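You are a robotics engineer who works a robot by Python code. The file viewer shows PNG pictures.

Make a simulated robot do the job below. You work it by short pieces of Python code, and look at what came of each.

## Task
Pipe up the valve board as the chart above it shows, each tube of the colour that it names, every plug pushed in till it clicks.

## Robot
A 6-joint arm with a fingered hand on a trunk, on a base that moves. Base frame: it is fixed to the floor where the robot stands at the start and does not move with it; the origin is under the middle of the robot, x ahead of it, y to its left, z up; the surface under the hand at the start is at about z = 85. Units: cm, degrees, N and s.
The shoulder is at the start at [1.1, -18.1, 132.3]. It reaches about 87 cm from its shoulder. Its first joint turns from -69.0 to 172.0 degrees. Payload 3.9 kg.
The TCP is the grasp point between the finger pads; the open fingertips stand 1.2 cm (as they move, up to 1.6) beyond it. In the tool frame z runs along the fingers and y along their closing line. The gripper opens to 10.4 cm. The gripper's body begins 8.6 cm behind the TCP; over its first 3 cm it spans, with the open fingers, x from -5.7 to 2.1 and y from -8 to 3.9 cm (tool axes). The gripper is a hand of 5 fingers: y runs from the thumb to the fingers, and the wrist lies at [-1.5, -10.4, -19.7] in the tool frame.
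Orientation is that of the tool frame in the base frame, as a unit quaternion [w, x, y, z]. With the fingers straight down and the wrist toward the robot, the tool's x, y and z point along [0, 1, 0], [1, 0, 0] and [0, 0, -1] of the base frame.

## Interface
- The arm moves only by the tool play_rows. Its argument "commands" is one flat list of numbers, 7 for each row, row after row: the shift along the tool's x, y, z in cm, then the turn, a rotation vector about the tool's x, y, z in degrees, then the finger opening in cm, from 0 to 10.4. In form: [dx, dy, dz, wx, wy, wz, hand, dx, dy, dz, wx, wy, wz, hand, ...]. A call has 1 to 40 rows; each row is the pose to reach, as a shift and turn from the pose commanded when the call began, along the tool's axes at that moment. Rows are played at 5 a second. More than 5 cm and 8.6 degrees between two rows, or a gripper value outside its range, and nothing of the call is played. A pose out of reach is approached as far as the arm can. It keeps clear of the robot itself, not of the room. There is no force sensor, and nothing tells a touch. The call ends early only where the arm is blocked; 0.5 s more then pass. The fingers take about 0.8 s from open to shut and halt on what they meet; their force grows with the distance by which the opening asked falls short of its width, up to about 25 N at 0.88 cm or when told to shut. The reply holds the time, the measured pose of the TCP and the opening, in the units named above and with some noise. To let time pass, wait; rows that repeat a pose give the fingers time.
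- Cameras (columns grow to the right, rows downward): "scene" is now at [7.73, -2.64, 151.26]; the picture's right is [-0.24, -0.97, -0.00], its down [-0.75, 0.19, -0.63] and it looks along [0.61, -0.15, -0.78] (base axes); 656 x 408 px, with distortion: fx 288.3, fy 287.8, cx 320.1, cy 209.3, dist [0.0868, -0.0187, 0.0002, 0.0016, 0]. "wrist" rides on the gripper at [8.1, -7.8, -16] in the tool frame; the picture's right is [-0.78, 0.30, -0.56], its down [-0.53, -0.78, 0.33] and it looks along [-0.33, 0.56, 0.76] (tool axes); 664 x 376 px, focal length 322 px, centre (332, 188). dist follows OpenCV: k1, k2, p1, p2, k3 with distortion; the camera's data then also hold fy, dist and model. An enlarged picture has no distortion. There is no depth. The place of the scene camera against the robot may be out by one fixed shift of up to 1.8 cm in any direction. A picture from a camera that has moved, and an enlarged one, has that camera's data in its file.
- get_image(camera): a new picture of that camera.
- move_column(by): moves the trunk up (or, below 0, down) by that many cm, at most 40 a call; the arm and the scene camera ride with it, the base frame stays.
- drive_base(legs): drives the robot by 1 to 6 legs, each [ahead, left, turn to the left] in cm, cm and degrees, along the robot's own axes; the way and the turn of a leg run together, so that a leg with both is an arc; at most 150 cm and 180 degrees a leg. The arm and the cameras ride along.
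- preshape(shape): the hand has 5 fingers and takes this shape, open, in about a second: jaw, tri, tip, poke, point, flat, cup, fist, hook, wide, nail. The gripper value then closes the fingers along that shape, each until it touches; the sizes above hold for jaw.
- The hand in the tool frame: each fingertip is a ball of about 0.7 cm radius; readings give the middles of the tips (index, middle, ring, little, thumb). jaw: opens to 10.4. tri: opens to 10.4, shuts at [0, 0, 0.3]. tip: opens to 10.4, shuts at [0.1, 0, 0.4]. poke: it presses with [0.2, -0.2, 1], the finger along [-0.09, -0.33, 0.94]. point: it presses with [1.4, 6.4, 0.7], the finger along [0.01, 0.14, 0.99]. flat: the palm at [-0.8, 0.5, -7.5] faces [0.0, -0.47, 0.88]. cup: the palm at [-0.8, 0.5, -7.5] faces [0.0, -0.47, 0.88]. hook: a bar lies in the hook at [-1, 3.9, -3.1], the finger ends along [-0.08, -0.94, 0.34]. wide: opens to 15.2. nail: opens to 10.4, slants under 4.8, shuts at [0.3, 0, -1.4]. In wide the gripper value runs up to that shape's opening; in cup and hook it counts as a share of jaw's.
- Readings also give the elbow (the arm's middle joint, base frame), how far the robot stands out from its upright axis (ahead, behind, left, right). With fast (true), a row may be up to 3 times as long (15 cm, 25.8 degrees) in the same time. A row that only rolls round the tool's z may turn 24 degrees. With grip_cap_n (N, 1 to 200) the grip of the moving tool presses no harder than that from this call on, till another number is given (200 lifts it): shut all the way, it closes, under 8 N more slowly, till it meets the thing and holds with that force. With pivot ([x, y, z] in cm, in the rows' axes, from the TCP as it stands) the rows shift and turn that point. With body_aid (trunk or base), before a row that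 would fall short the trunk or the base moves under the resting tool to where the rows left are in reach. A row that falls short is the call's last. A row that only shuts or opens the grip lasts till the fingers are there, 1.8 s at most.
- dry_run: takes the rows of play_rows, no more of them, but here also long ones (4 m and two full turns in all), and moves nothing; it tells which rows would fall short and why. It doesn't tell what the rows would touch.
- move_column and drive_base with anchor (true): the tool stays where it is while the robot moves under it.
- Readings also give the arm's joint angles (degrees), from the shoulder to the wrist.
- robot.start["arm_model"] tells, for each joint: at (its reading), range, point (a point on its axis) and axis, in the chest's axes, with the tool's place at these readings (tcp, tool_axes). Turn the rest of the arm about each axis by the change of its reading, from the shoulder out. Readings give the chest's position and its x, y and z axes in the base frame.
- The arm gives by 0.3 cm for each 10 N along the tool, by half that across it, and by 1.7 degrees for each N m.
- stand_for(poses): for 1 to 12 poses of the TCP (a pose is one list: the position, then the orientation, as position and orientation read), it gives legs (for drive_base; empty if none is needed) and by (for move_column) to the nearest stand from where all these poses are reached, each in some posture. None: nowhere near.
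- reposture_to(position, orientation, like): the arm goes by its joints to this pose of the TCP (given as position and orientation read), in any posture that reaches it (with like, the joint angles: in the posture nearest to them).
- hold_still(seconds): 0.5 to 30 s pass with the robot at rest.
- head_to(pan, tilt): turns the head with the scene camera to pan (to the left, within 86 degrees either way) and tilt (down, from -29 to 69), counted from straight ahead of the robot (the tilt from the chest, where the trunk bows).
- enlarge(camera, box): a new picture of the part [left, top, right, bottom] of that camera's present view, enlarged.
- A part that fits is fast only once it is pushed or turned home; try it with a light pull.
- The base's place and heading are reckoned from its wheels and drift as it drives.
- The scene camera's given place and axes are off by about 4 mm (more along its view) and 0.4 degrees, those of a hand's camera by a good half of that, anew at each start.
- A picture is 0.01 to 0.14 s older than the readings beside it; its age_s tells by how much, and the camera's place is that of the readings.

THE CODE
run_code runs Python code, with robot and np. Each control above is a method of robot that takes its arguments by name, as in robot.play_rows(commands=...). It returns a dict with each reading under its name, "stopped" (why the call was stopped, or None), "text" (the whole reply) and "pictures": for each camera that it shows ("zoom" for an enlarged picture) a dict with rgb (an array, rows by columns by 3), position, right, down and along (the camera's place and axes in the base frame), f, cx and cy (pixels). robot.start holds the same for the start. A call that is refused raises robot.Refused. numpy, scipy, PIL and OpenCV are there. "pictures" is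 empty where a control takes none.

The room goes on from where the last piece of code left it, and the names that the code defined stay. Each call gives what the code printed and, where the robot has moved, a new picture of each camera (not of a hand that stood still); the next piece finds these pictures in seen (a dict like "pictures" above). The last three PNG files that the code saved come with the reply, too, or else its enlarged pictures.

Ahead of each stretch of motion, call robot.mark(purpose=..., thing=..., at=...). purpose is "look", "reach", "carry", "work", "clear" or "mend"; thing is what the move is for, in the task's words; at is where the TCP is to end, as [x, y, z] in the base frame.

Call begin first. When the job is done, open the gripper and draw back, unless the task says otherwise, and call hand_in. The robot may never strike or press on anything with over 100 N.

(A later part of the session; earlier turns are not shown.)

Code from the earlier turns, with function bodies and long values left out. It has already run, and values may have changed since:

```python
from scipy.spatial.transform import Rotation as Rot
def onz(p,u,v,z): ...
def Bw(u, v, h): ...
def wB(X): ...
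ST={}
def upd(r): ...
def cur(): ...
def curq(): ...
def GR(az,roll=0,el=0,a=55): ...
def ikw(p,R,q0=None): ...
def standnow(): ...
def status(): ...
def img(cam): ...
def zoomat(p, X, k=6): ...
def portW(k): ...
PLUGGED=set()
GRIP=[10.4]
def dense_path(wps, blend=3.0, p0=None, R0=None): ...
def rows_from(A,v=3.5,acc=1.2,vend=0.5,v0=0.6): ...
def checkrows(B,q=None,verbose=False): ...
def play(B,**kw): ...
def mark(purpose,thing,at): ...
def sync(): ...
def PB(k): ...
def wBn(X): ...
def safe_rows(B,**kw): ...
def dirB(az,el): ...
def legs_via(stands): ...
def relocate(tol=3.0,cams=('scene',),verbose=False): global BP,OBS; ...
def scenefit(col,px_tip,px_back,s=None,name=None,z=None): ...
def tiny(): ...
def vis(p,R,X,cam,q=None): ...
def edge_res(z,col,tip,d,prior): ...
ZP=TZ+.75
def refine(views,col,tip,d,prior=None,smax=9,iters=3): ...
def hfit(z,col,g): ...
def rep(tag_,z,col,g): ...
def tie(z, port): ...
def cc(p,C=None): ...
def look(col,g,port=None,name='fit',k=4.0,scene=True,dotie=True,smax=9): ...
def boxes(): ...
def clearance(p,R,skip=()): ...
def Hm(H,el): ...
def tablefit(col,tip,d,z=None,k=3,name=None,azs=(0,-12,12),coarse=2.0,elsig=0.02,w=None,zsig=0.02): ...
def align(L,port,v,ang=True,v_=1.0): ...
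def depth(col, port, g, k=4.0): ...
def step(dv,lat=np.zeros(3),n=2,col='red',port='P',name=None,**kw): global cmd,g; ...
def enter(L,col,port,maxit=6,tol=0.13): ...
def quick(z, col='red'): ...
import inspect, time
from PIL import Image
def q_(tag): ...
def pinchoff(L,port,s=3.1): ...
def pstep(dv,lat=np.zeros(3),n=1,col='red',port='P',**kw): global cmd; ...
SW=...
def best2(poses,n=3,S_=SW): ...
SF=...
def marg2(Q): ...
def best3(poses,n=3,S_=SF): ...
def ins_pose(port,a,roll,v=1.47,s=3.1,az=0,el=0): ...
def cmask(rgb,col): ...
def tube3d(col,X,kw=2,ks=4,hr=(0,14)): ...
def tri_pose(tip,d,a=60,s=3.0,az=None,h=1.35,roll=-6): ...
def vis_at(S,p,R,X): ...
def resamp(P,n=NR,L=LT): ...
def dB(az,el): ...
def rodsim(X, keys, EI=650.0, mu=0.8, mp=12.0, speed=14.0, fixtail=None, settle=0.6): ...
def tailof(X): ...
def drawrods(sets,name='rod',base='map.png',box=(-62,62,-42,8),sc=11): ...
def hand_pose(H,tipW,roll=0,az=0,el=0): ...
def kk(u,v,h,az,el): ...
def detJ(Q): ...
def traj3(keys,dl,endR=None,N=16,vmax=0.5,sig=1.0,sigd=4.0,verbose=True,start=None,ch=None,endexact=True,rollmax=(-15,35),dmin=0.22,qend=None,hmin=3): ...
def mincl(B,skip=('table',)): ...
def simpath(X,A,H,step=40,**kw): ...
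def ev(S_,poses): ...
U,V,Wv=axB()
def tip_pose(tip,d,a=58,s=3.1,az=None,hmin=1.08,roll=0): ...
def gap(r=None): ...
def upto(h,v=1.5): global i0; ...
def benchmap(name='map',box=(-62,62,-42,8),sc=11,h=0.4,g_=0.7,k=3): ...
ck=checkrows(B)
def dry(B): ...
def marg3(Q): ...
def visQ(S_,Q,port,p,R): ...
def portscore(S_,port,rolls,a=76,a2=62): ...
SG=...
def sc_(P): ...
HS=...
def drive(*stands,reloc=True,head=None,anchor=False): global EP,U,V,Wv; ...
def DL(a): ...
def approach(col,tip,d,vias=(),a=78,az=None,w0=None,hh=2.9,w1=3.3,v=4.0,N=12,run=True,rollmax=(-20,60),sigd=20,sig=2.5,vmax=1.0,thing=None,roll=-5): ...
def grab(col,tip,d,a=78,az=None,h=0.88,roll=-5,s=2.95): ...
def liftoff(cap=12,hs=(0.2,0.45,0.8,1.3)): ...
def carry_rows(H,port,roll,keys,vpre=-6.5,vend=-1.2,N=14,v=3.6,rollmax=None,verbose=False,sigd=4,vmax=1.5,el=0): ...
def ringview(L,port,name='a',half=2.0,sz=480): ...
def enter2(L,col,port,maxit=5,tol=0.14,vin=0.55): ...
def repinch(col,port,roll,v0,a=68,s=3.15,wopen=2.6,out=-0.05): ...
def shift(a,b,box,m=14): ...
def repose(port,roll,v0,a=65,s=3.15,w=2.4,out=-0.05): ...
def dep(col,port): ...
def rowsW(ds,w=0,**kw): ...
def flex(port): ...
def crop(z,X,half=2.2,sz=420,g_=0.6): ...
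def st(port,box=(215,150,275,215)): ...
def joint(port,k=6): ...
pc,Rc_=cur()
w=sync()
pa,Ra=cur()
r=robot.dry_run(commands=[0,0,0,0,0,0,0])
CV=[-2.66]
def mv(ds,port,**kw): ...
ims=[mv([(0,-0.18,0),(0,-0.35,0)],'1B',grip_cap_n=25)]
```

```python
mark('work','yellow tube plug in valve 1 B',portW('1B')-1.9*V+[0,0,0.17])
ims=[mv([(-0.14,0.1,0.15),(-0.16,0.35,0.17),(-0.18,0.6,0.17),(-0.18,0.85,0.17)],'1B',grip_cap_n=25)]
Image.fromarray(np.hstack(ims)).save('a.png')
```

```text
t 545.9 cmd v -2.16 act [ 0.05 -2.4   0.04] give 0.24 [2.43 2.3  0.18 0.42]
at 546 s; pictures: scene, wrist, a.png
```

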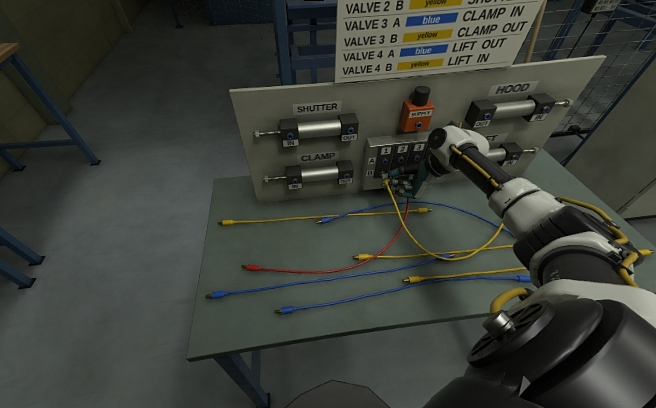

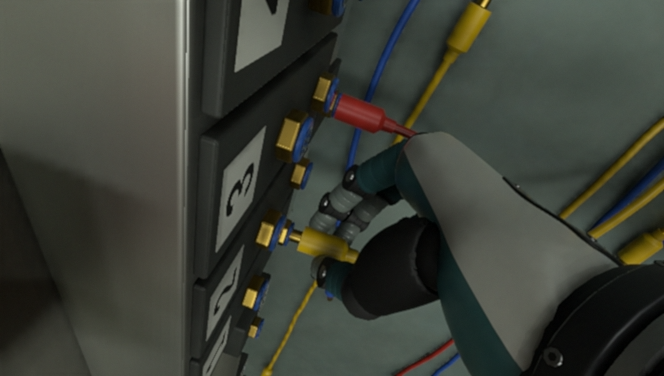

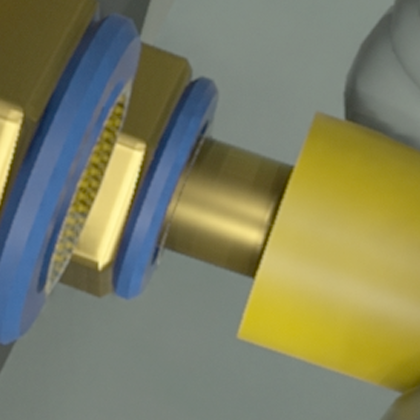

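```python
ims=[mv([(-0.03,0.25,0.03),(-0.05,0.5,0.05)],'1B',grip_cap_n=25)]
Image.fromarray(np.hstack(ims)).save('a.png')
```

```text
t 546.6 cmd v -1.66 act [ 0.02 -2.12  0.06] give 0.46 [2.41 2.28 0.17 0.42]
at 547 s; pictures: scene, wrist, a.png
```

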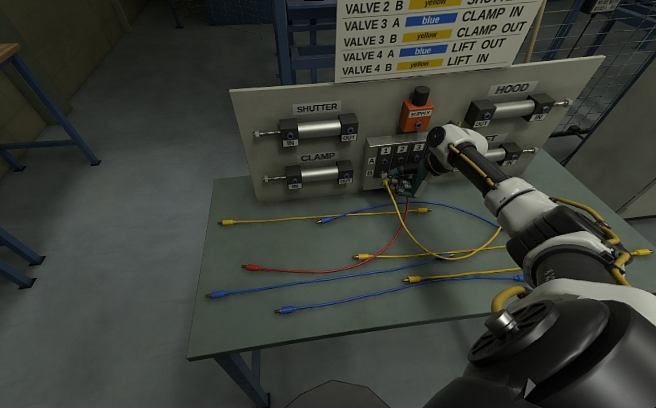

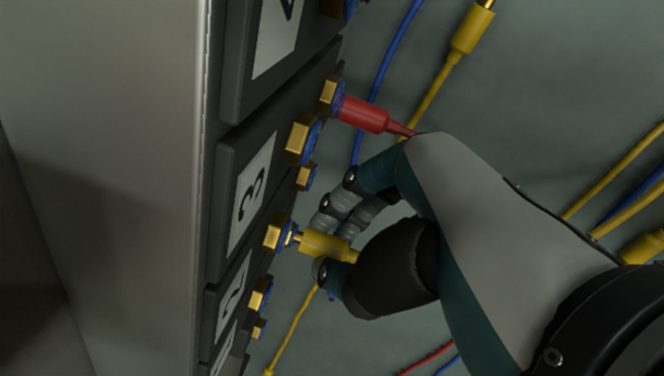

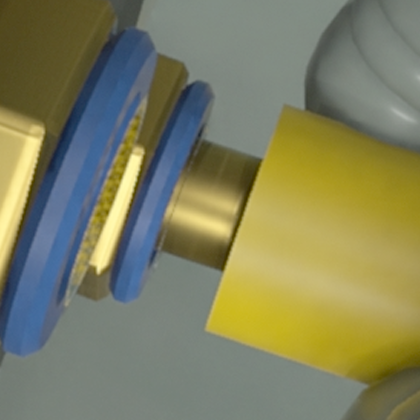

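```python
ims=[mv([(-0.02,0.25,0.02),(-0.04,0.5,0.04)],'1B',grip_cap_n=25)]
Image.fromarray(np.hstack(ims)).save('a.png')
```

```text
t 547.5 cmd v -1.16 act [ 0.09 -1.6   0.22] give 0.44 [2.34 2.27 0.29 0.42]
at 548 s; pictures: scene, wrist, a.png
```

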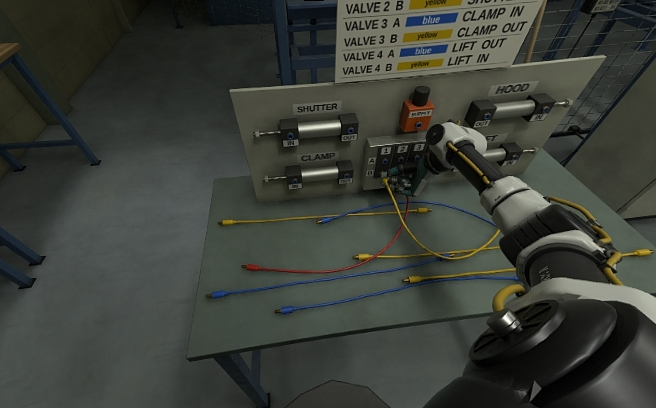

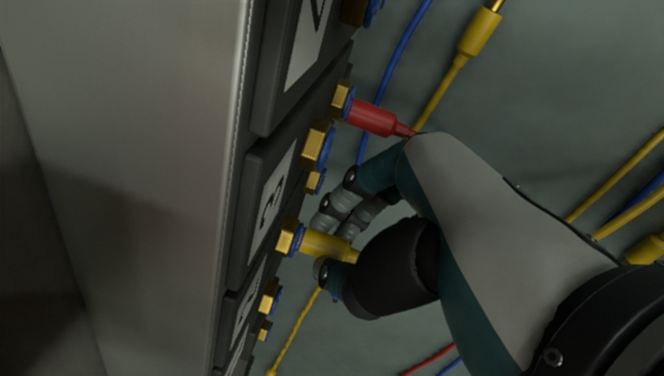

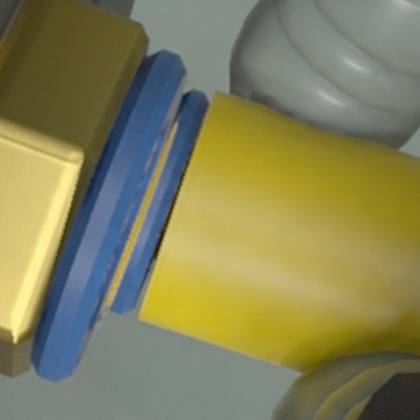

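```python
ims=[mv([(-0.03,0.3,0.0)],'1B',grip_cap_n=25)]
ims+=[mv([(0.06,-0.45,-0.02),(0.13,-0.9,-0.04),(0.18,-1.35,-0.06)],'1B',grip_cap_n=25)]
Image.fromarray(np.hstack(ims)).save('a.png')
```

```text
t 548.2 cmd v -0.86 act [ 0.08 -1.66 -0.02] give 0.8 [2.34 2.28 0.29 0.4 ]
t 549.2 cmd v -2.21 act [ 0.02 -1.85  0.19] give -0.36 [2.31 2.25 0.19 0.4 ]
at 549 s; pictures: scene, wrist, a.png
```

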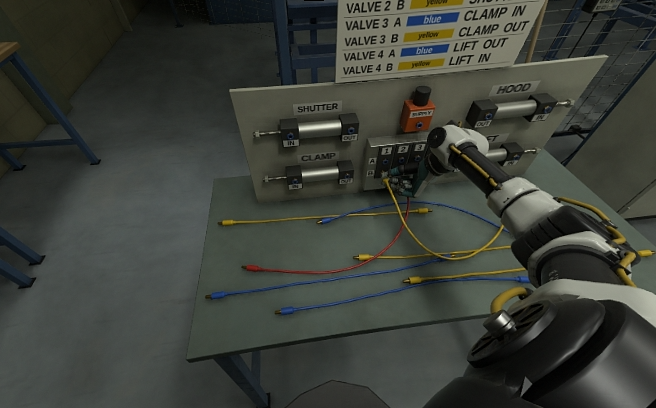

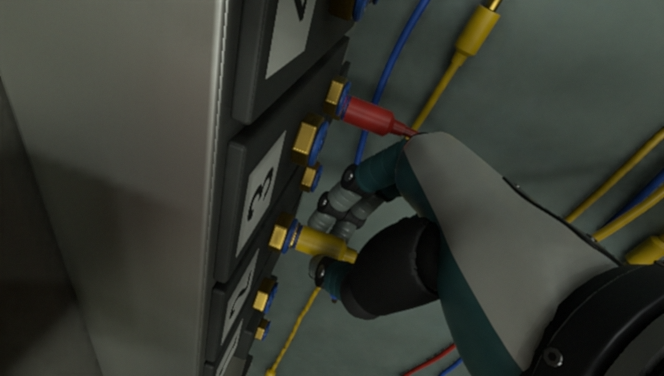

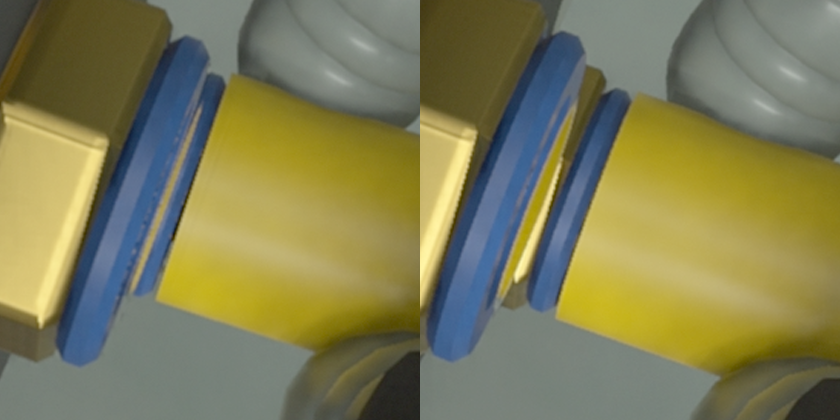

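```python
p,R=cur(); mark('clear','yellow tube plug in valve 1 B',p+0.1*V)
d1=R.T@(0.38*V)
upd(robot.play_rows(commands=[float(x) for w in (0,2.6,3.2) for x in [*d1,0,0,0,w]])); GRIP[0]=3.2
PLUGGED.add('1B'); sync(); print(wB(cur()[0])-PB('1B'),gap())
Image.fromarray(joint('1B')).save('a.png'); benchmap()
```

```text
[-0.13 -1.78  0.16] [4.78 4.69 0.32 0.4 ]
at 551 s; pictures: scene, wrist, a.png, map.png
```

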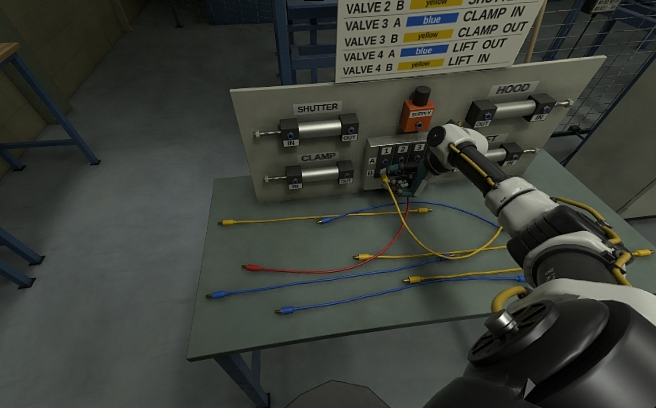

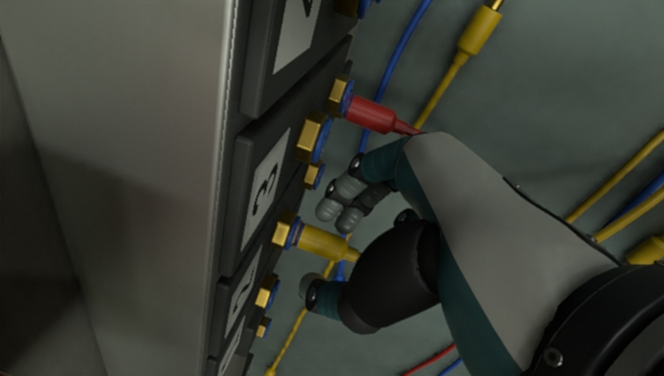

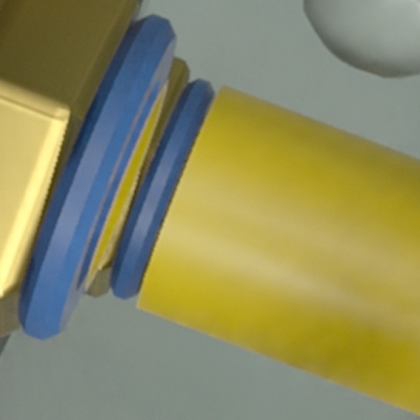

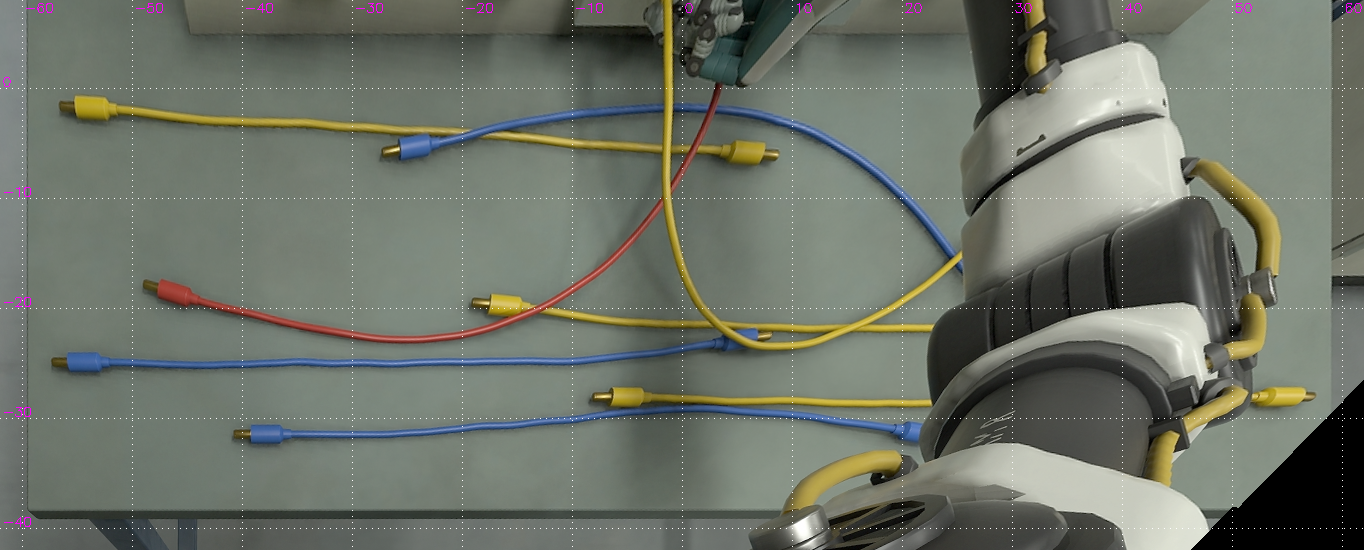

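```python
print(SF.shape,SG.shape,SW.shape,SF.min(0),SF.max(0),SW.min(0),SW.max(0))
```

```text
(2520, 4) (350, 4) (2700, 4) [-76. -72. -24. 111.] [  8. -60.  48. 135.] [-80. -73. -72. 111.] [ 80. -60.  96. 135.]
at 551 s; pictures: none, as the robot has not moved
```

```python
def inscl(port,rolls,as_=(76,68,62)):
    for roll in rolls:
        print(port,roll,[clearance(*ins_pose(port,a,roll,v=1.65),skip=('port'+port,))[0] for a in as_])
inscl('HOOD_IN',(0,20,30,40,50,60))
pg,Rg=tri_pose(Bw(30,-7.5,0.8),dirB(-25,0),a=78,h=0.9,roll=-5,s=2.95); print(wB(pg),clearance(pg,Rg,skip=('table',)))
t0=time.time()
S_=SW[(SW[:,0]>-50)&(SW[:,0]<30)&(SW[:,2]>-30)&(SW[:,2]<50)]; print(len(S_))
Mp,_=ev(S_,[(wB(pg),-25,-5,0,78),(wB(pg)+[0,0,4],-15,-5,0,78)]); mp=Mp.min(0)
rolls=(10,25,40,55); ps=portscore(S_,'HOOD_IN',rolls)
for j,roll in enumerate(rolls):
    sc=np.minimum(np.minimum(mp,ps[j,0]),ps[j,1]*4)
    for i in np.argsort(-sc)[:4]: print(roll,S_[i],'pick',mp[i].round(0),'ins',ps[j,0,i].round(0),'vis',ps[j,1,i].round(1))
print(time.time()-t0)
```

```text
HOOD_IN 0 [(0.9, 'HOOD', 4), (0.9, 'HOOD', 4), (1.0, 'HOOD', 4)]
HOOD_IN 20 [(0.9, 'HOOD', 4), (0.9, 'HOOD', 4), (1.0, 'HOOD', 4)]
HOOD_IN 30 [(0.9, 'HOOD', 4), (0.9, 'HOOD', 4), (1.0, 'HOOD', 4)]
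HOOD_IN 40 [(0.9, 'HOOD', 4), (0.9, 'HOOD', 4), (1.0, 'HOOD', 4)]
HOOD_IN 50 [(0.9, 'HOOD', 4), (0.9, 'HOOD', 4), (1.0, 'HOOD', 4)]
HOOD_IN 60 [(0.9, 'HOOD', 4), (0.9, 'HOOD', 4), (1.0, 'HOOD', 4)]
[ 28.7  -10.23   0.9 ] [(1.8, 'LIFT', 'cam'), (3.9, 'portLIFT_OUT', 'cam')]
728
10 [-24. -60.  12. 135.] pick 28.0 ins 17.0 vis 2.3
10 [-24. -60.  12. 127.] pick 16.0 ins 8.0 vis 1.3
10 [-24. -60. -12. 119.] pick 23.0 ins 8.0 vis 0.5
10 [-16. -60. -12. 111.] pick 9.0 ins 11.0 vis 0.0
25 [-24. -60.  12. 135.] pick 28.0 ins 16.0 vis 9.3
25 [-24. -60.   0. 127.] pick 23.0 ins 15.0 vis 4.6
25 [-24. -60.   0. 135.] pick 21.0 ins 20.0 vis 3.4
25 [-16. -66.  12. 135.] pick 24.0 ins 13.0 vis 3.6
40 [-24. -60.  12. 135.] pick 28.0 ins 15.0 vis 10.3
40 [-16. -66.  12. 135.] pick 24.0 ins 15.0 vis 5.3
40 [-16. -60. -12. 135.] pick 12.0 ins 16.0 vis 6.5
40 [-16. -60.  12. 135.] pick 20.0 ins 11.0 vis 8.6
55 [ -8. -60.  12. 135.] pick 15.0 ins 14.0 vis 7.4
55 [-16. -60.   0. 135.] pick 16.0 ins 11.0 vis 10.3
55 [  0. -60.  12. 135.] pick 10.0 ins 13.0 vis 3.4
55 [-16. -60.  12. 135.] pick 20.0 ins 10.0 vis 11.5
4.537299156188965
at 551 s; pictures: none, as the robot has not moved
```

```python
def backmap(S1,uvh,az):
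    # where a board point must be held now so that it arrives at uvh after the drive to S1
    S0=standnow(); a=np.radians(S0[2]-S1[2]); d=np.array(uvh[:2])-np.array(S1[:2]); d=np.array([np.cos(a)*d[0]-np.sin(a)*d[1],np.sin(a)*d[0]+np.cos(a)*d[1]])
    return np.r_[np.array(S0[:2])+d,uvh[2]],az+S0[2]-S1[2]
def retreat_rows(endB,az,roll=-5,a=78,back=3.5,vias=(),N=12,v=4.0,verbose=False,w=3.3,el=0,dv=-1.5,rollmax=None):
    p,R=cur(); p1=p-back*R[:,2]+dv*V; A0=dense_path([(p1,R,GRIP[0])],blend=0); q1,_=ikw(p1,R,curq()); Re=GR(az,roll,el,a); dl=DL(a); r0=np.degrees(np.arcsin(-R[2,1]))
    A=traj3(list(vias)+[(Bw(*endB),Re@dl)],dl,endR=Re,N=N,sigd=20,sig=2.0,rollmax=rollmax or (-20,max(r0,roll,20)+5),vmax=1.0,verbose=verbose,start=q1)
    if A[0,3:7]@A0[-1,3:7]<0: A[:,3:7]*=-1
    A=np.vstack([A0,A[1:]]); A[:,7]=np.interp(np.arange(len(A)),[0,len(A)],[GRIP[0],w])
    A=smooth(A); B=rows_from(A,v=v,vend=0.6); B[:,7]=np.round(B[:,7],2); print(len(B),checkrows(B),mincl(B[2:]),dry(B)[:200]); return B
def smooth(A,blend=1.5):
    Rr=Rot.from_quat(A[:,3:7]); ds=np.maximum(np.linalg.norm(np.diff(A[:,:3],axis=0),axis=1),np.degrees((Rr[:-1].inv()*Rr[1:]).magnitude())/2)+1e-9; S=np.r_[0,np.cumsum(ds)]
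    s=np.linspace(0,S[-1],int(S[-1]/0.1)+2); A=np.stack([np.interp(s,S,A[:,i]) for i in range(8)],1); k=min(int(blend/0.1),len(A)-2)
    B=np.vstack([2*A[0]-A[k:0:-1],A,2*A[-1]-A[-2:-k-2:-1]]); w=np.hanning(2*k+1); w/=w.sum()
    return np.stack([np.convolve(B[:,i],w,'valid') for i in range(8)],1)
S1=(-24,-60.5,12); e,az=backmap(S1,(28,-15,15),-20); print(e,az)
B=retreat_rows(e,az,verbose=True)
print([wB(b[:3]).round(1).tolist() for b in B[::2]])
```

```text
[  1.57 -12.59  15.  ] -4.286700320639191
[-4. -5. 13.] az -11 el 4 roll 70 [ -2.  69.  72. 100. -58. 110.] det -0.44
[-3. -6. 13.] az -6 el 1 roll 57 [ -1.  69.  77.  85. -67. 116.] det -0.43
[-2. -7. 14.] az -2 el -1 roll 43 [ -1.  69.  83.  71. -76. 121.] det -0.41
[-1. -8. 14.] az 1 el -1 roll 30 [ -1.  66.  89.  56. -85. 124.] det -0.41
[-0. -9. 14.] az 2 el -1 roll 18 [ -1.  61.  94.  40. -93. 124.] det -0.43
[  1. -10.  14.] az 2 el 1 roll 6 [  0.  55.  96.  22. -99. 122.] det -0.5
[  2. -13.  15.] az -4 el 0 roll -5 [   3.   47.   96.    4. -110.  119.] det -0.61
14 {'margin': 4.7, 'maxstep': 11.5, 'arm_clear': 28.1, 'q': array([   3.,   47.,   96.,    4., -110.,  119.])} (1.5, 'supply', 'cam') every row is in reach

[[-6.2, -2.6, 12.4], [-3.7, -5.3, 13.2], [-2.6, -6.6, 13.6], [-1.5, -8.0, 13.8], [-0.2, -9.2, 13.9], [0.9, -10.4, 14.2], [1.5, -12.1, 14.8]]
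at 551 s; pictures: scene, wrist
```

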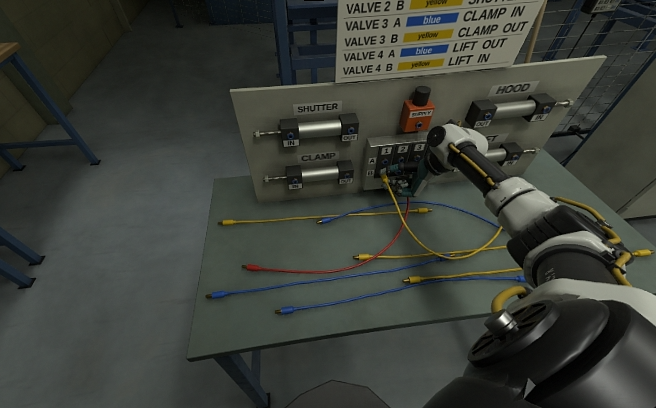

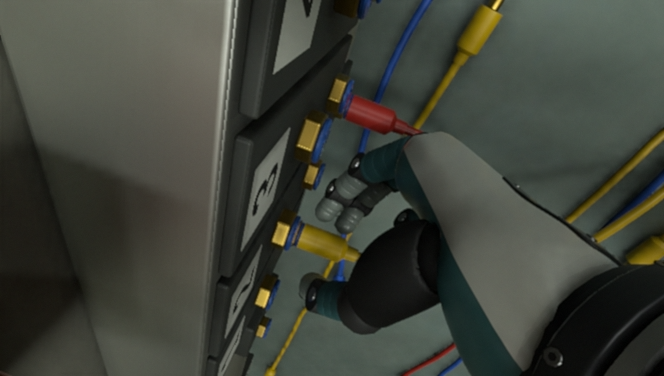

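```python
mark('clear','yellow tube plug in valve 1 B',B[-1,:3]); safe_rows(B)
mark('reach','free plug of the yellow tube from valve 1 B',Bw(28,-15,15))
drive(S1,head=(-40,42)); status(); benchmap()
```

```text
14 rows; err uvh [ 0.11 -0.07  0.11] ang 0.13 w 3.35 tcp [  1.68 -12.67  15.11]
shift [-0.07  0.03] -0.0 n 15 res 0.02
stand [-24.   -60.27  11.92 134.85]
t 558.1 tcp B [ 27.88 -14.88  15.04] q [   3.1   46.8   96.4    4.3 -110.9  119.3] w 3.35 stand [-24.   -60.27  11.92 134.85]
at 558 s; pictures: scene, wrist, map.png
```

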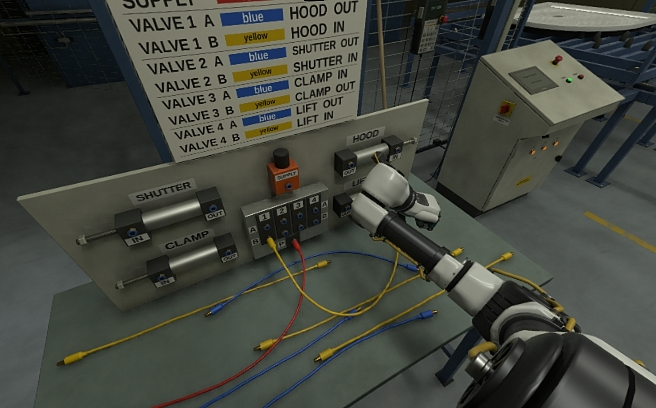

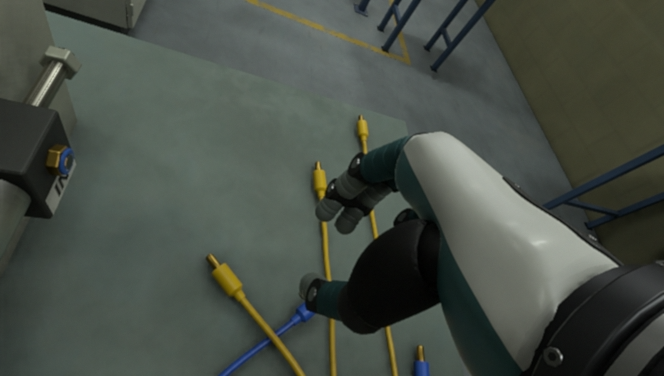

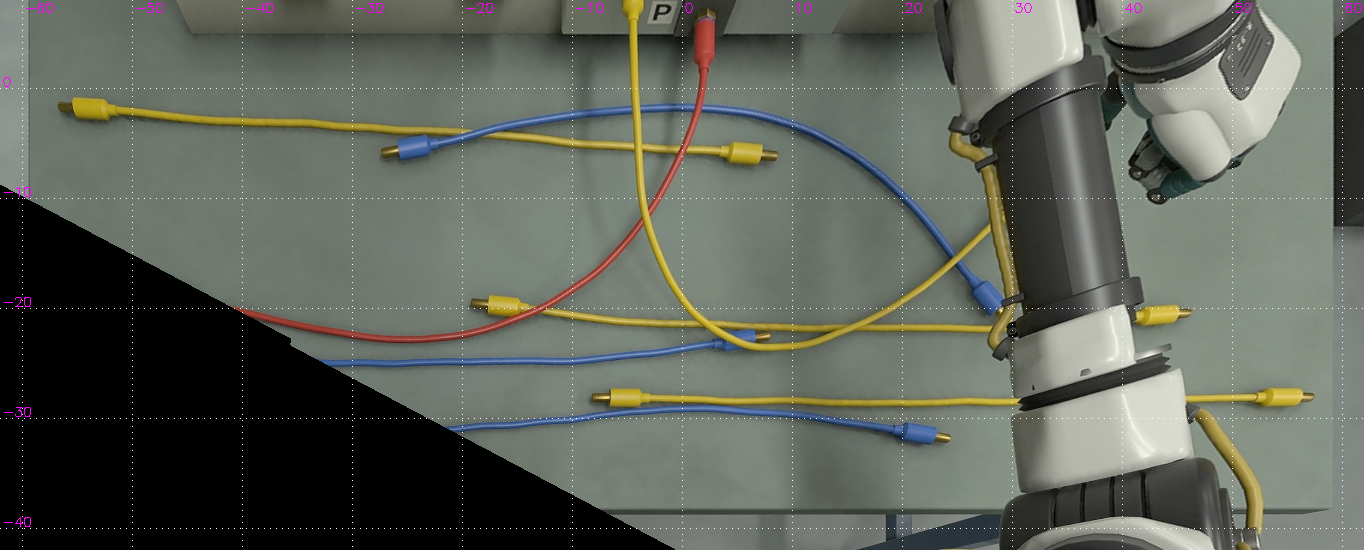

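```python
def pix2plug(cam,pt,pb,col,name='fit'):
    w=sync() if cam=='wrist' else img('scene'); c=cc(w); a=onz(c,*pt,ZP); b=onz(c,*pb,ZP); d=(a-b)/np.linalg.norm(a-b)
    return tablefit(col,a,d,name=name,k=4,w=w)
tip,d,sc=pix2plug('wrist',(209,255),(238,293),'yellow')
pg,Rg=tri_pose(tip,d,a=78,h=0.9,roll=-5,s=2.95); print(wB(pg),clearance(pg,Rg,skip=('table',)))
B=approach('yellow',tip,d,run=False)
```

```text
plug [31.83 -9.06  0.75] az -46.8 el -0.2 score 1.0
[ 29.61 -11.11   0.9 ] [(0.7, 'LIFT', 'cam'), (1.2, 'portLIFT_OUT', 11)]
[ 28. -15.  15.] az -20 el 0 roll -5 [   3.   47.   95.    4. -110.  119.] det -0.62
[ 29. -13.  13.] az -19 el 5 roll -4 [   3.   44.   91.    1. -102.  121.] det -0.74
[ 29. -13.  12.] az -24 el 5 roll -4 [   6.   42.   87.   -2. -102.  123.] det -0.84
[ 29. -13.  10.] az -30 el 5 roll -3 [  11.   39.   80.   -4. -103.  125.] det -0.96
[ 29. -12.   9.] az -37 el 4 roll -2 [  17.   36.   71.   -7. -103.  128.] det -1.06
[ 30. -12.   7.] az -43 el 2 roll -4 [  23.   33.   59.  -10. -102.  130.] det -1.1
[ 30. -11.   6.] az -47 el 0 roll -5 [  32.   31.   46.  -14. -100.  130.] det -1.01
9 {'margin': 8.2, 'maxstep': 13.1, 'arm_clear': 20.9, 'q': array([ 35.,  29.,  35., -16., -93., 133.])} (-0.0, 'portHOOD_OUT', 11)
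at 558 s; pictures: fit.png
```

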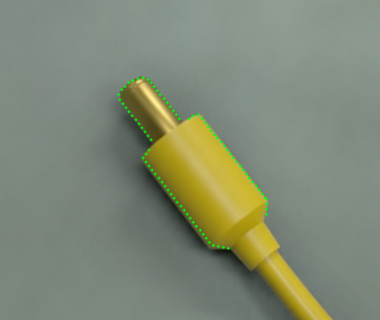

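```python
print(HS[27:])
for az in (-47,-42,-38,-34):
    for a in (78,72):
        out=[]
        for h in (0.9,3,6.4):
            pg,Rg=tri_pose(tip,d,a=a,h=h,roll=-5,s=2.95,az=az); out.append(clearance(pg,Rg,skip=('table',))[0])
        print(az,a,out)
```

```text
[[  0.    -1.5    0.2    0.9 ]
 [  0.    -2.6   -2.5    1.1 ]
 [ -0.3   -3.4   -5.5    1.7 ]
 [ -1.    -3.5   -8.5    2.2 ]
 [  0.85   1.3    0.3    0.75]
 [  0.85   3.2   -2.     0.9 ]
 [  0.6    3.3   -5.     1.1 ]
 [  0.5    1.5   -8.     2.  ]
 [ -1.5   -2.   -11.     3.5 ]
 [ -1.5   -6.   -14.     4.2 ]
 [  4.5   -9.   -17.     1.5 ]
 [ -1.5  -10.4  -19.7    7.  ]
 [ -0.85   1.3    0.3    0.75]
 [ -0.85   3.2   -2.     0.9 ]
 [ -1.     3.3   -5.     1.1 ]
 [ -2.7    1.8   -3.6    0.9 ]
 [ -4.3    1.5   -4.6    0.9 ]
 [ -4.5    1.5   -8.     1.3 ]]
-47 78 [(0.7, 'LIFT', 'cam'), (0.8, 'HOOD', 11), (-0.6, 'portHOOD_OUT', 11)]
-47 72 [(1.9, 'LIFT', 'cam'), (1.9, 'HOOD', 'cam'), (0.1, 'HOOD', 'cam')]
-42 78 [(1.0, 'LIFT', 'cam'), (1.8, 'HOOD', 11), (0.0, 'HOOD', 'cam')]
-42 72 [(2.3, 'LIFT', 'cam'), (2.1, 'HOOD', 'cam'), (0.7, 'HOOD', 'cam')]
-38 78 [(1.3, 'LIFT', 'cam'), (2.3, 'HOOD', 'cam'), (0.0, 'HOOD', 'cam')]
-38 72 [(2.7, 'LIFT', 'cam'), (2.3, 'HOOD', 'cam'), (1.2, 'HOOD', 'cam')]
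-34 78 [(1.6, 'LIFT', 'cam'), (2.4, 'HOOD', 'cam'), (0.2, 'HOOD', 'cam')]
-34 72 [(3.1, 'LIFT', 'cam'), (2.6, 'HOOD', 'cam'), (1.7, 'HOOD', 'cam')]
at 558 s; pictures: none, as the robot has not moved
```

```python
def approach(col,tip,d,vias=(),a=78,az=None,w0=None,hh=2.9,w1=3.3,v=4.0,N=12,run=True,rollmax=(-20,60),sigd=20,sig=2.5,vmax=1.0,thing=None,roll=-5,pre=(0,0,3.5),back=0):
    pg,Rg=tri_pose(tip,d,a=a,h=hh,roll=roll,s=2.95,az=az); A0=None; st_=None
    if back:
        p,R=cur(); p1=p-back*R[:,2]-1.5*V; A0=dense_path([(p1,R,GRIP[0])],blend=0); st_,_=ikw(p1,R,curq())
    pp=pg+pre[0]*U+pre[1]*V+pre[2]*Wv
    A=traj3(list(vias)+[(pp,Rg@DL(a))],DL(a),endR=Rg,N=N,sigd=sigd,sig=sig,rollmax=rollmax,vmax=vmax,verbose=not run,start=st_)
    if A0 is not None:
        if A[0,3:7]@A0[-1,3:7]<0: A[:,3:7]*=-1
        A=np.vstack([A0,A[1:]])
    A2=dense_path([(pg,Rg,0)],blend=0,p0=A[-1,:3],R0=Rg)[1:]
    if A2[0,3:7]@A[-1,3:7]<0: A2[:,3:7]*=-1
    A=np.vstack([A,A2]); A[:,7]=np.interp(np.arange(len(A)),[0,len(A)*0.5],[GRIP[0],w1]); A=smooth(A)
    B=rows_from(A,v=v,vend=0.4); B[:,7]=np.round(B[:,7],2); ck=checkrows(B); cl=mincl(B[2:] if back else B); print(len(B),ck,cl)
    if not run: return B
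    assert ck['margin']>2 and cl[0]>0.5 and ck['arm_clear']>7.5
    mark('reach',thing or col+' tube plug',pg-[0,0,hh-1]); safe_rows(B)
    t_,d_,sc=tablefit(col,tip,d,name='fit',k=3.5,elsig=0.05,zsig=0.03); return t_,d_,sc
tip,d,sc=approach('yellow',tip,d,az=-42,a=76,pre=(1,-2,3),thing='free plug of the yellow tube from valve 1 B')
```

```text
8 {'margin': 8.3, 'maxstep': 10.8, 'arm_clear': 20.7, 'q': array([ 28.,  29.,  45., -16., -93., 131.])} (1.5, 'HOOD', 'cam')
8 rows; err uvh [ 0.06 -0.04  0.09] ang 0.39 w 3.35 tcp [ 29.67 -11.16   2.99]
plug [31.74 -9.03  0.79] az -46.3 el 1.3 score 0.78
at 561 s; pictures: scene, wrist, fit.png
```

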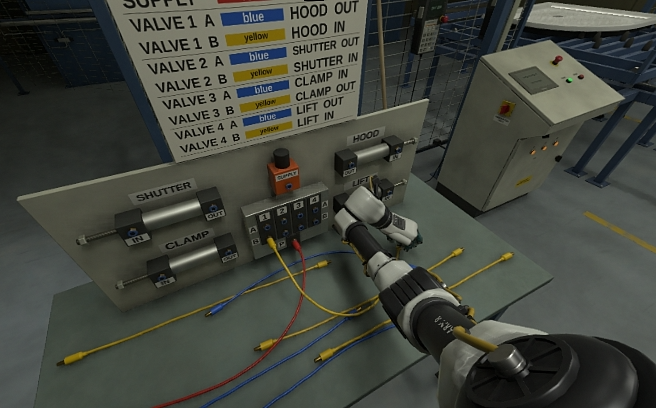

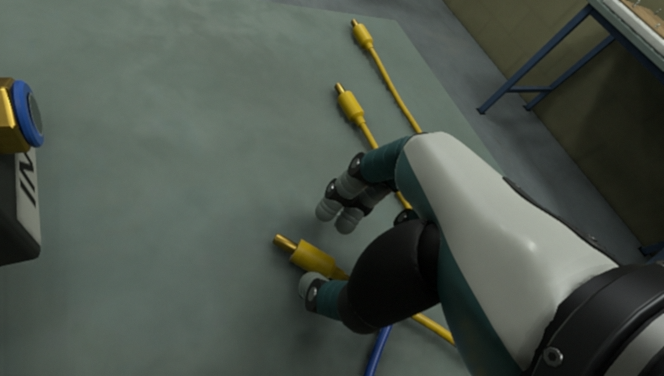

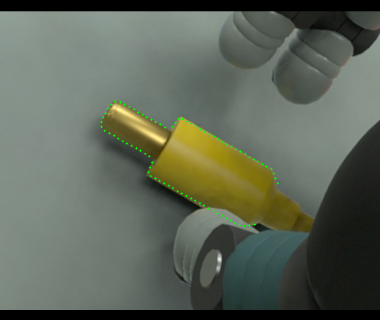

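```python
H=grab('yellow',tip,d,a=76,az=-43); print(H)
def handview(name='a',k=4):
    w=sync(); p,R=cur(); z=zoomat(w,p+0.5*R[:,0],k); im=crop(z,p+0.5*R[:,0],half=3.2,sz=480)
    if name: Image.fromarray(im).save(name+'.png')
    return im
handview();
```

```text
down 1.08 [2.61 2.6  0.09 0.28]
10 [2.53 2.48 0.43 0.35] 0.86 1.22
(array([2.68, 0.  , 1.22]), array([0.97, 0.  , 0.24]))
at 563 s; pictures: scene, wrist, a.png
```

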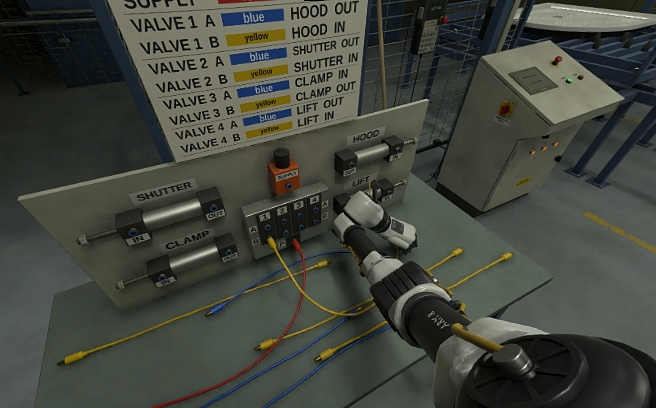

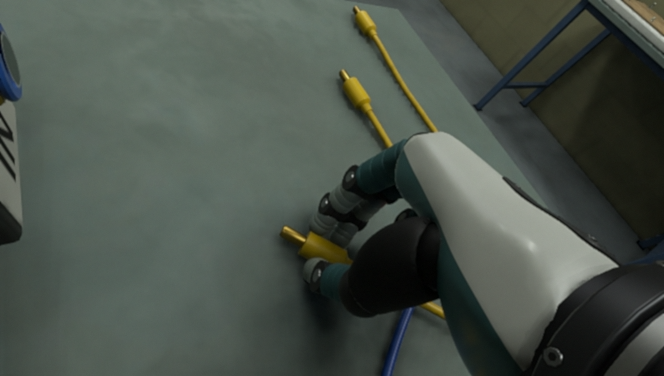

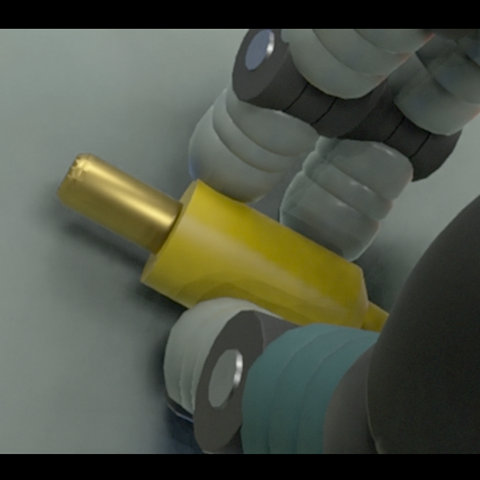

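```python
L=look('yellow',H,scene=False)
keys=[kk(31.5,-12,6,-28,4),kk(32,-12.5,17,-10,4)]
B,A=carry_rows(L['H'],'HOOD_IN',40,keys,verbose=True)
```

```text
t 563.1 tool tip [ 2.82 -0.14  0.72] s 2.77 out -0.03 a 81.6 yaw 0.8 pts [53] | rel port  az -43.0 el 5.7 ties []
[ 30. -11.   1.] az -43 el 6 roll -5 [ 31.  28.  38. -17. -89. 133.] det -0.92
[ 30. -13.   4.] az -33 el 4 roll -9 [ 18.  32.  60. -15. -96. 124.] det -1.17
[ 30. -15.   8.] az -24 el 4 roll -10 [   7.   38.   78.  -10. -100.  119.] det -1.01
[ 31. -15.  13.] az -17 el 4 roll -11 [   0.   45.   90.   -3. -102.  117.] det -0.74
[ 32. -15.  17.] az -11 el 2 roll -10 [  -2.   54.   96.    7. -103.  114.] det -0.5
[ 32. -13.  20.] az -8 el -2 roll -2 [   3.   61.   94.   22. -103.  108.] det -0.38
[ 33. -11.  24.] az -4 el -4 roll 15 [  17.   65.   83.   41. -103.   96.] det -0.38
[33. -9. 28.] az 0 el 0 roll 40 [  33.   67.   63.   60. -104.   82.] det -0.38
17 {'margin': 9.7, 'maxstep': 16.2, 'arm_clear': 19.5, 'q': array([ 74.,  50.,  21.,  19., -96.,  61.])} (2.2, 'LIFT', 'cam') every row is in reach
at 563 s; pictures: scene, wrist, fit.png
```

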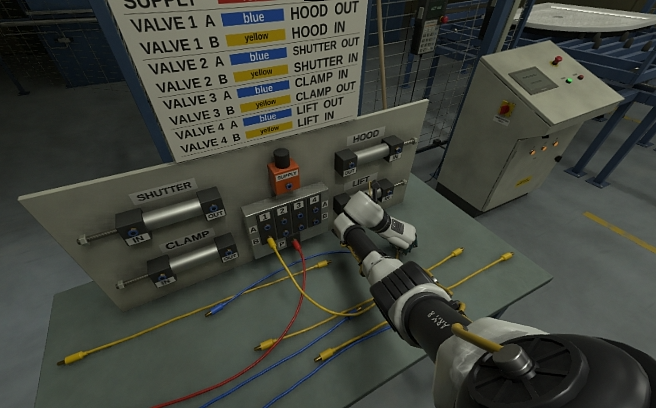

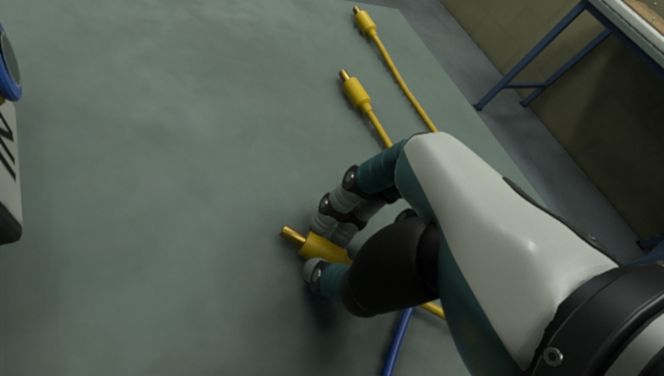

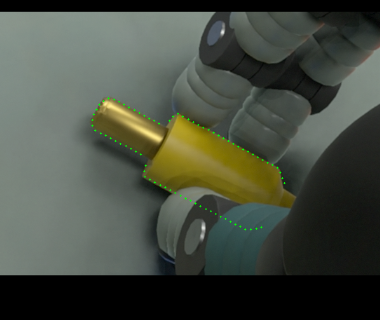

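```python
def Hwith(H,a):
    tl,dl=H; c=np.array([0.08,-0.1,0.35]); s=(tl-c)@dl; return (c+s*DL(a),DL(a))
def carry2(H,port,roll,keys,vpre=-6.5,vend=-1.2,N=14,v=3.6,rollmax=None,verbose=False,sigd=4,vmax=1.5,el=0,hs=(0.2,0.45,0.8,1.3),sig=1.0):
    p,R=cur(); p1=p+[0,0,hs[-1]]; q1,_=ikw(p1,R,curq())
    pe,Re=hand_pose(H,portW(port)+vpre*V,roll=roll,el=el)
    A=traj3(list(keys)+[(pe,Re@H[1])],H[1],endR=Re,N=N,sigd=sigd,sig=sig,rollmax=rollmax or (-12,max(roll,20)+3),vmax=vmax,verbose=verbose,start=q1)
    A2=dense_path([(pe+(vend-vpre)*V,Re,0)],blend=0,p0=A[-1,:3],R0=Re)[1:]
    if A2[0,3:7]@A[-1,3:7]<0: A2[:,3:7]*=-1
    A=smooth(np.vstack([A,A2])); B=rows_from(A,v=v,vend=0.3,v0=0.7); B0=np.array([np.r_[p+[0,0,h],A[0,3:7],0] for h in hs]); B=np.vstack([B0,B]); B[:,7]=0
    print(len(B),checkrows(B),mincl(B,skip=('table','port'+port)),dry(B)[:200]); return B,A
H=Hwith(L['H'],73)
keys=[kk(31.5,-12,6,-28,-3),kk(32,-12.5,17,-10,0)]
B,A=carry2(H,'HOOD_IN',40,keys,verbose=True)
ck=checkrows(B); assert ck['margin']>5
mark('carry','yellow tube from valve 1 B to HOOD IN',B[-1,:3]); play(B,grip_cap_n=12); print(gap())
L=look('yellow',H,'HOOD_IN'); print(gap())
```

```text
Traceback (most recent call last):
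  File "code253", line 13, in <module>
    B,A=carry2(H,'HOOD_IN',40,keys,verbose=True)
        ~~~~~~^^^^^^^^^^^^^^^^^^^^^^^^^^^^^^^^^^
  File "code253", line 6, in carry2
    A=traj3(list(keys)+[(pe,Re@H[1])],H[1],endR=Re,N=N,sigd=sigd,sig=sig,rollmax=rollmax or (-12,max(roll,20)+3),vmax=vmax,verbose=verbose,start=q1)
  File "code164", line 16, in traj3
    assert best_ is not None,'end unreachable'; qe=best_
           ^^^^^^^^^^^^^^^^^
AssertionError: end unreachable
at 563 s; pictures: none, as the robot has not moved
```

```python
def inscheck(port,rolls,as_=(80,73,66,60),vs=(-5,-1,1.65)):
    S=np.array([standnow()])
    for roll in rolls:
        for a in as_:
            ps=[(wB(ins_pose(port,a,roll,v=v)[0]),0,roll,0,a) for v in vs]; M,QQ=ev(S,ps)
            print(roll,a,M[:,0].round(0),[np.round(q).astype(int).tolist() for q in QQ[:,0]])
inscheck('HOOD_IN',(25,40,55))
```

```text
25 80 [15. 13. 18.] [[25, 67, 75, 50, -100, 90], [47, 53, 57, 27, -102, 76], [60, 48, 42, 15, -97, 70]]
25 73 [-50.  18.  19.] [[-1, 87, 83, 73, -77, 106], [34, 61, 69, 41, -97, 89], [47, 53, 57, 28, -96, 81]]
25 66 [-57.  18.  25.] [[12, 72, 90, 58, -88, 112], [17, 71, 79, 54, -85, 103], [34, 59, 69, 39, -90, 93]]
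25 60 [-60. -50.  28.] [[18, 65, 92, 54, -96, 114], [-5, 87, 85, 68, -64, 118], [22, 66, 77, 47, -82, 104]]
40 80 [ 11.   3. -53.] [[40, 63, 58, 53, -104, 79], [71, 51, 25, 22, -97, 63], [87, 47, 4, 8, -87, 57]]
40 73 [12. 16.  9.] [[19, 76, 70, 74, -90, 93], [48, 59, 51, 45, -99, 80], [68, 51, 29, 27, -93, 69]]
40 66 [-52.  25.  22.] [[-13, 97, 76, 102, -61, 102], [30, 67, 65, 62, -90, 94], [46, 58, 52, 46, -93, 85]]
40 60 [-58.   6.  30.] [[9, 76, 84, 74, -77, 114], [10, 79, 74, 77, -73, 105], [32, 64, 64, 58, -85, 97]]
55 80 [-51. -56. -59.] [[71, 57, 20, 35, -103, 60], [84, 51, 6, 20, -99, 52], [88, 48, 2, 16, -96, 50]]
55 73 [ 13. -52. -56.] [[44, 65, 46, 65, -102, 78], [80, 54, 11, 29, -96, 61], [87, 50, 2, 22, -92, 57]]
55 66 [ 11.  13. -51.] [[17, 78, 61, 91, -85, 91], [53, 61, 39, 57, -97, 80], [77, 54, 14, 34, -90, 68]]
55 60 [-50.  22.  16.] [[-14, 95, 64, 123, -63, 90], [31, 69, 56, 76, -87, 93], [52, 60, 40, 57, -91, 84]]
at 563 s; pictures: none, as the robot has not moved
```

```python
H=Hwith(L['H'],75)
keys=[kk(31.5,-12,6,-28,0),kk(32,-11,17,-10,0)]
B,A=carry2(H,'HOOD_IN',35,keys,vpre=-3.8,verbose=True)
ck=checkrows(B); assert ck['margin']>5 and mincl(B,skip=('table','portHOOD_IN'))[0]>0.8
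mark('carry','yellow tube from valve 1 B to HOOD IN',B[-1,:3]); play(B,grip_cap_n=12); print(gap())
L=look('yellow',H,'HOOD_IN'); print(gap())
```

```text
[ 30. -11.   3.] az -43 el -1 roll -5 [ 30.  29.  42. -16. -92. 132.] det -1.0
[ 30. -13.   5.] az -33 el -1 roll -8 [ 16.  32.  63. -14. -97. 125.] det -1.16
[ 30. -15.   9.] az -24 el 0 roll -10 [  6.  38.  80. -10. -99. 120.] det -0.99
[ 31. -14.  13.] az -16 el 0 roll -10 [   0.   46.   90.   -3. -100.  118.] det -0.73
[ 32. -13.  17.] az -11 el -2 roll -9 [  -1.   54.   95.    7. -100.  115.] det -0.51
[ 32. -11.  21.] az -8 el -4 roll -1 [   4.   60.   93.   21. -100.  110.] det -0.4
[32. -8. 24.] az -4 el -4 roll 14 [ 16.  65.  84.  38. -99. 101.] det -0.4
[33. -7. 28.] az 0 el 0 roll 35 [ 30.  67.  68.  57. -98.  89.] det -0.41
19 {'margin': 14.5, 'maxstep': 13.1, 'arm_clear': 19.3, 'q': array([  45.,   58.,   56.,   41., -100.,   81.])} (1.7, 'LIFT', 'cam') every row is in reach

19 rows; err uvh [ 0.13 -0.13 -0.31] ang 0.52 w 1.02 tcp [32.81 -4.26 27.37]
[1.9  2.03 0.23 0.32]
t 567.6 tool tip [ 2.75 -0.1   1.07] s 2.77 out 0.0 a 75.0 yaw 0.0 pts [0, 0] | rel port [ 0.01 -1.14 -0.27] az -0.3 el -0.1 ties [None, ([0.02, -0.03], 1)]
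[1.9  2.03 0.23 0.32]
at 568 s; pictures: scene, wrist, fit.png
```

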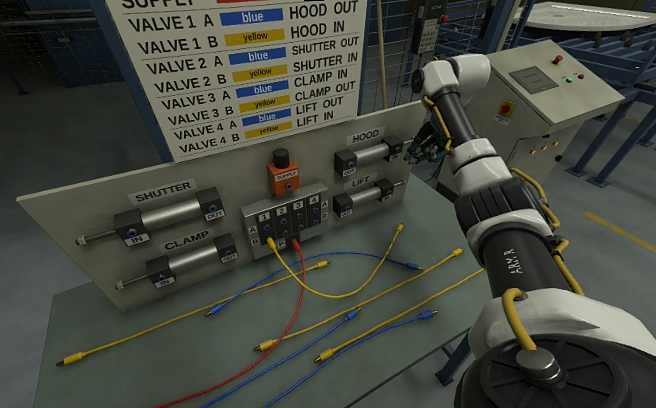

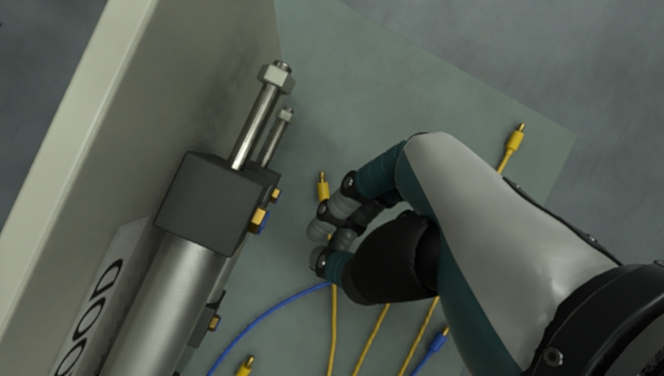

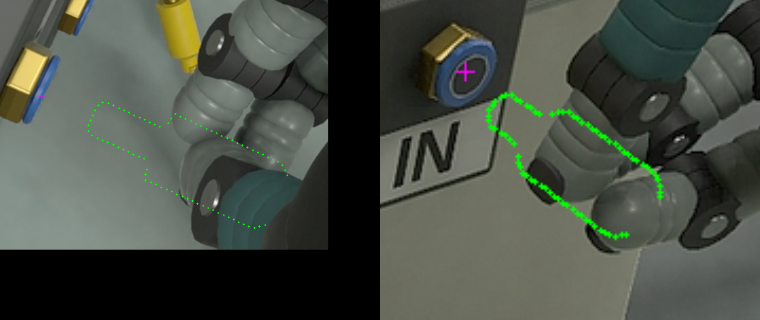

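```python
import linecache,re
ks=sorted([k for k in linecache.cache if re.fullmatch(r'code\d+',k)],key=lambda k:int(k[4:])); print(len(ks),ks[:3],ks[-1])
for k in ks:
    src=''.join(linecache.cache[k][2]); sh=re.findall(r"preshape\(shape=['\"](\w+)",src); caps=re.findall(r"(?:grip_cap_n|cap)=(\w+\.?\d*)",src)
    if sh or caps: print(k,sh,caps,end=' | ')
w=sync(); benchmap()
```

```text
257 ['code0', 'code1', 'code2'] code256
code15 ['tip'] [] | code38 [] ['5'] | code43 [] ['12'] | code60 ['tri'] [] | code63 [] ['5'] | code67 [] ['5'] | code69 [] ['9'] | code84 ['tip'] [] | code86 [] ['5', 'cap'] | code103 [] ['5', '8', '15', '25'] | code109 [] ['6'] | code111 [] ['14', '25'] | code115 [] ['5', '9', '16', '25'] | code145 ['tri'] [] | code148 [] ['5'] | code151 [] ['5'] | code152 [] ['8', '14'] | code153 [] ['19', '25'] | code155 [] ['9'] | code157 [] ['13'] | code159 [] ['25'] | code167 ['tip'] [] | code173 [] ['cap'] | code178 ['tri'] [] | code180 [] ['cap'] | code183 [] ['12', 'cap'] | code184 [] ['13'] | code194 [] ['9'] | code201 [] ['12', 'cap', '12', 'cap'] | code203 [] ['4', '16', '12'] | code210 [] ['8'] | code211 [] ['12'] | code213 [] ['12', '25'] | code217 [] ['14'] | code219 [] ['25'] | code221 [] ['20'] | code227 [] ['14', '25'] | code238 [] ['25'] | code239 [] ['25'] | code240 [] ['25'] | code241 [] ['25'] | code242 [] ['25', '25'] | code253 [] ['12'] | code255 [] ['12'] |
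at 568 s; pictures: map.png
```

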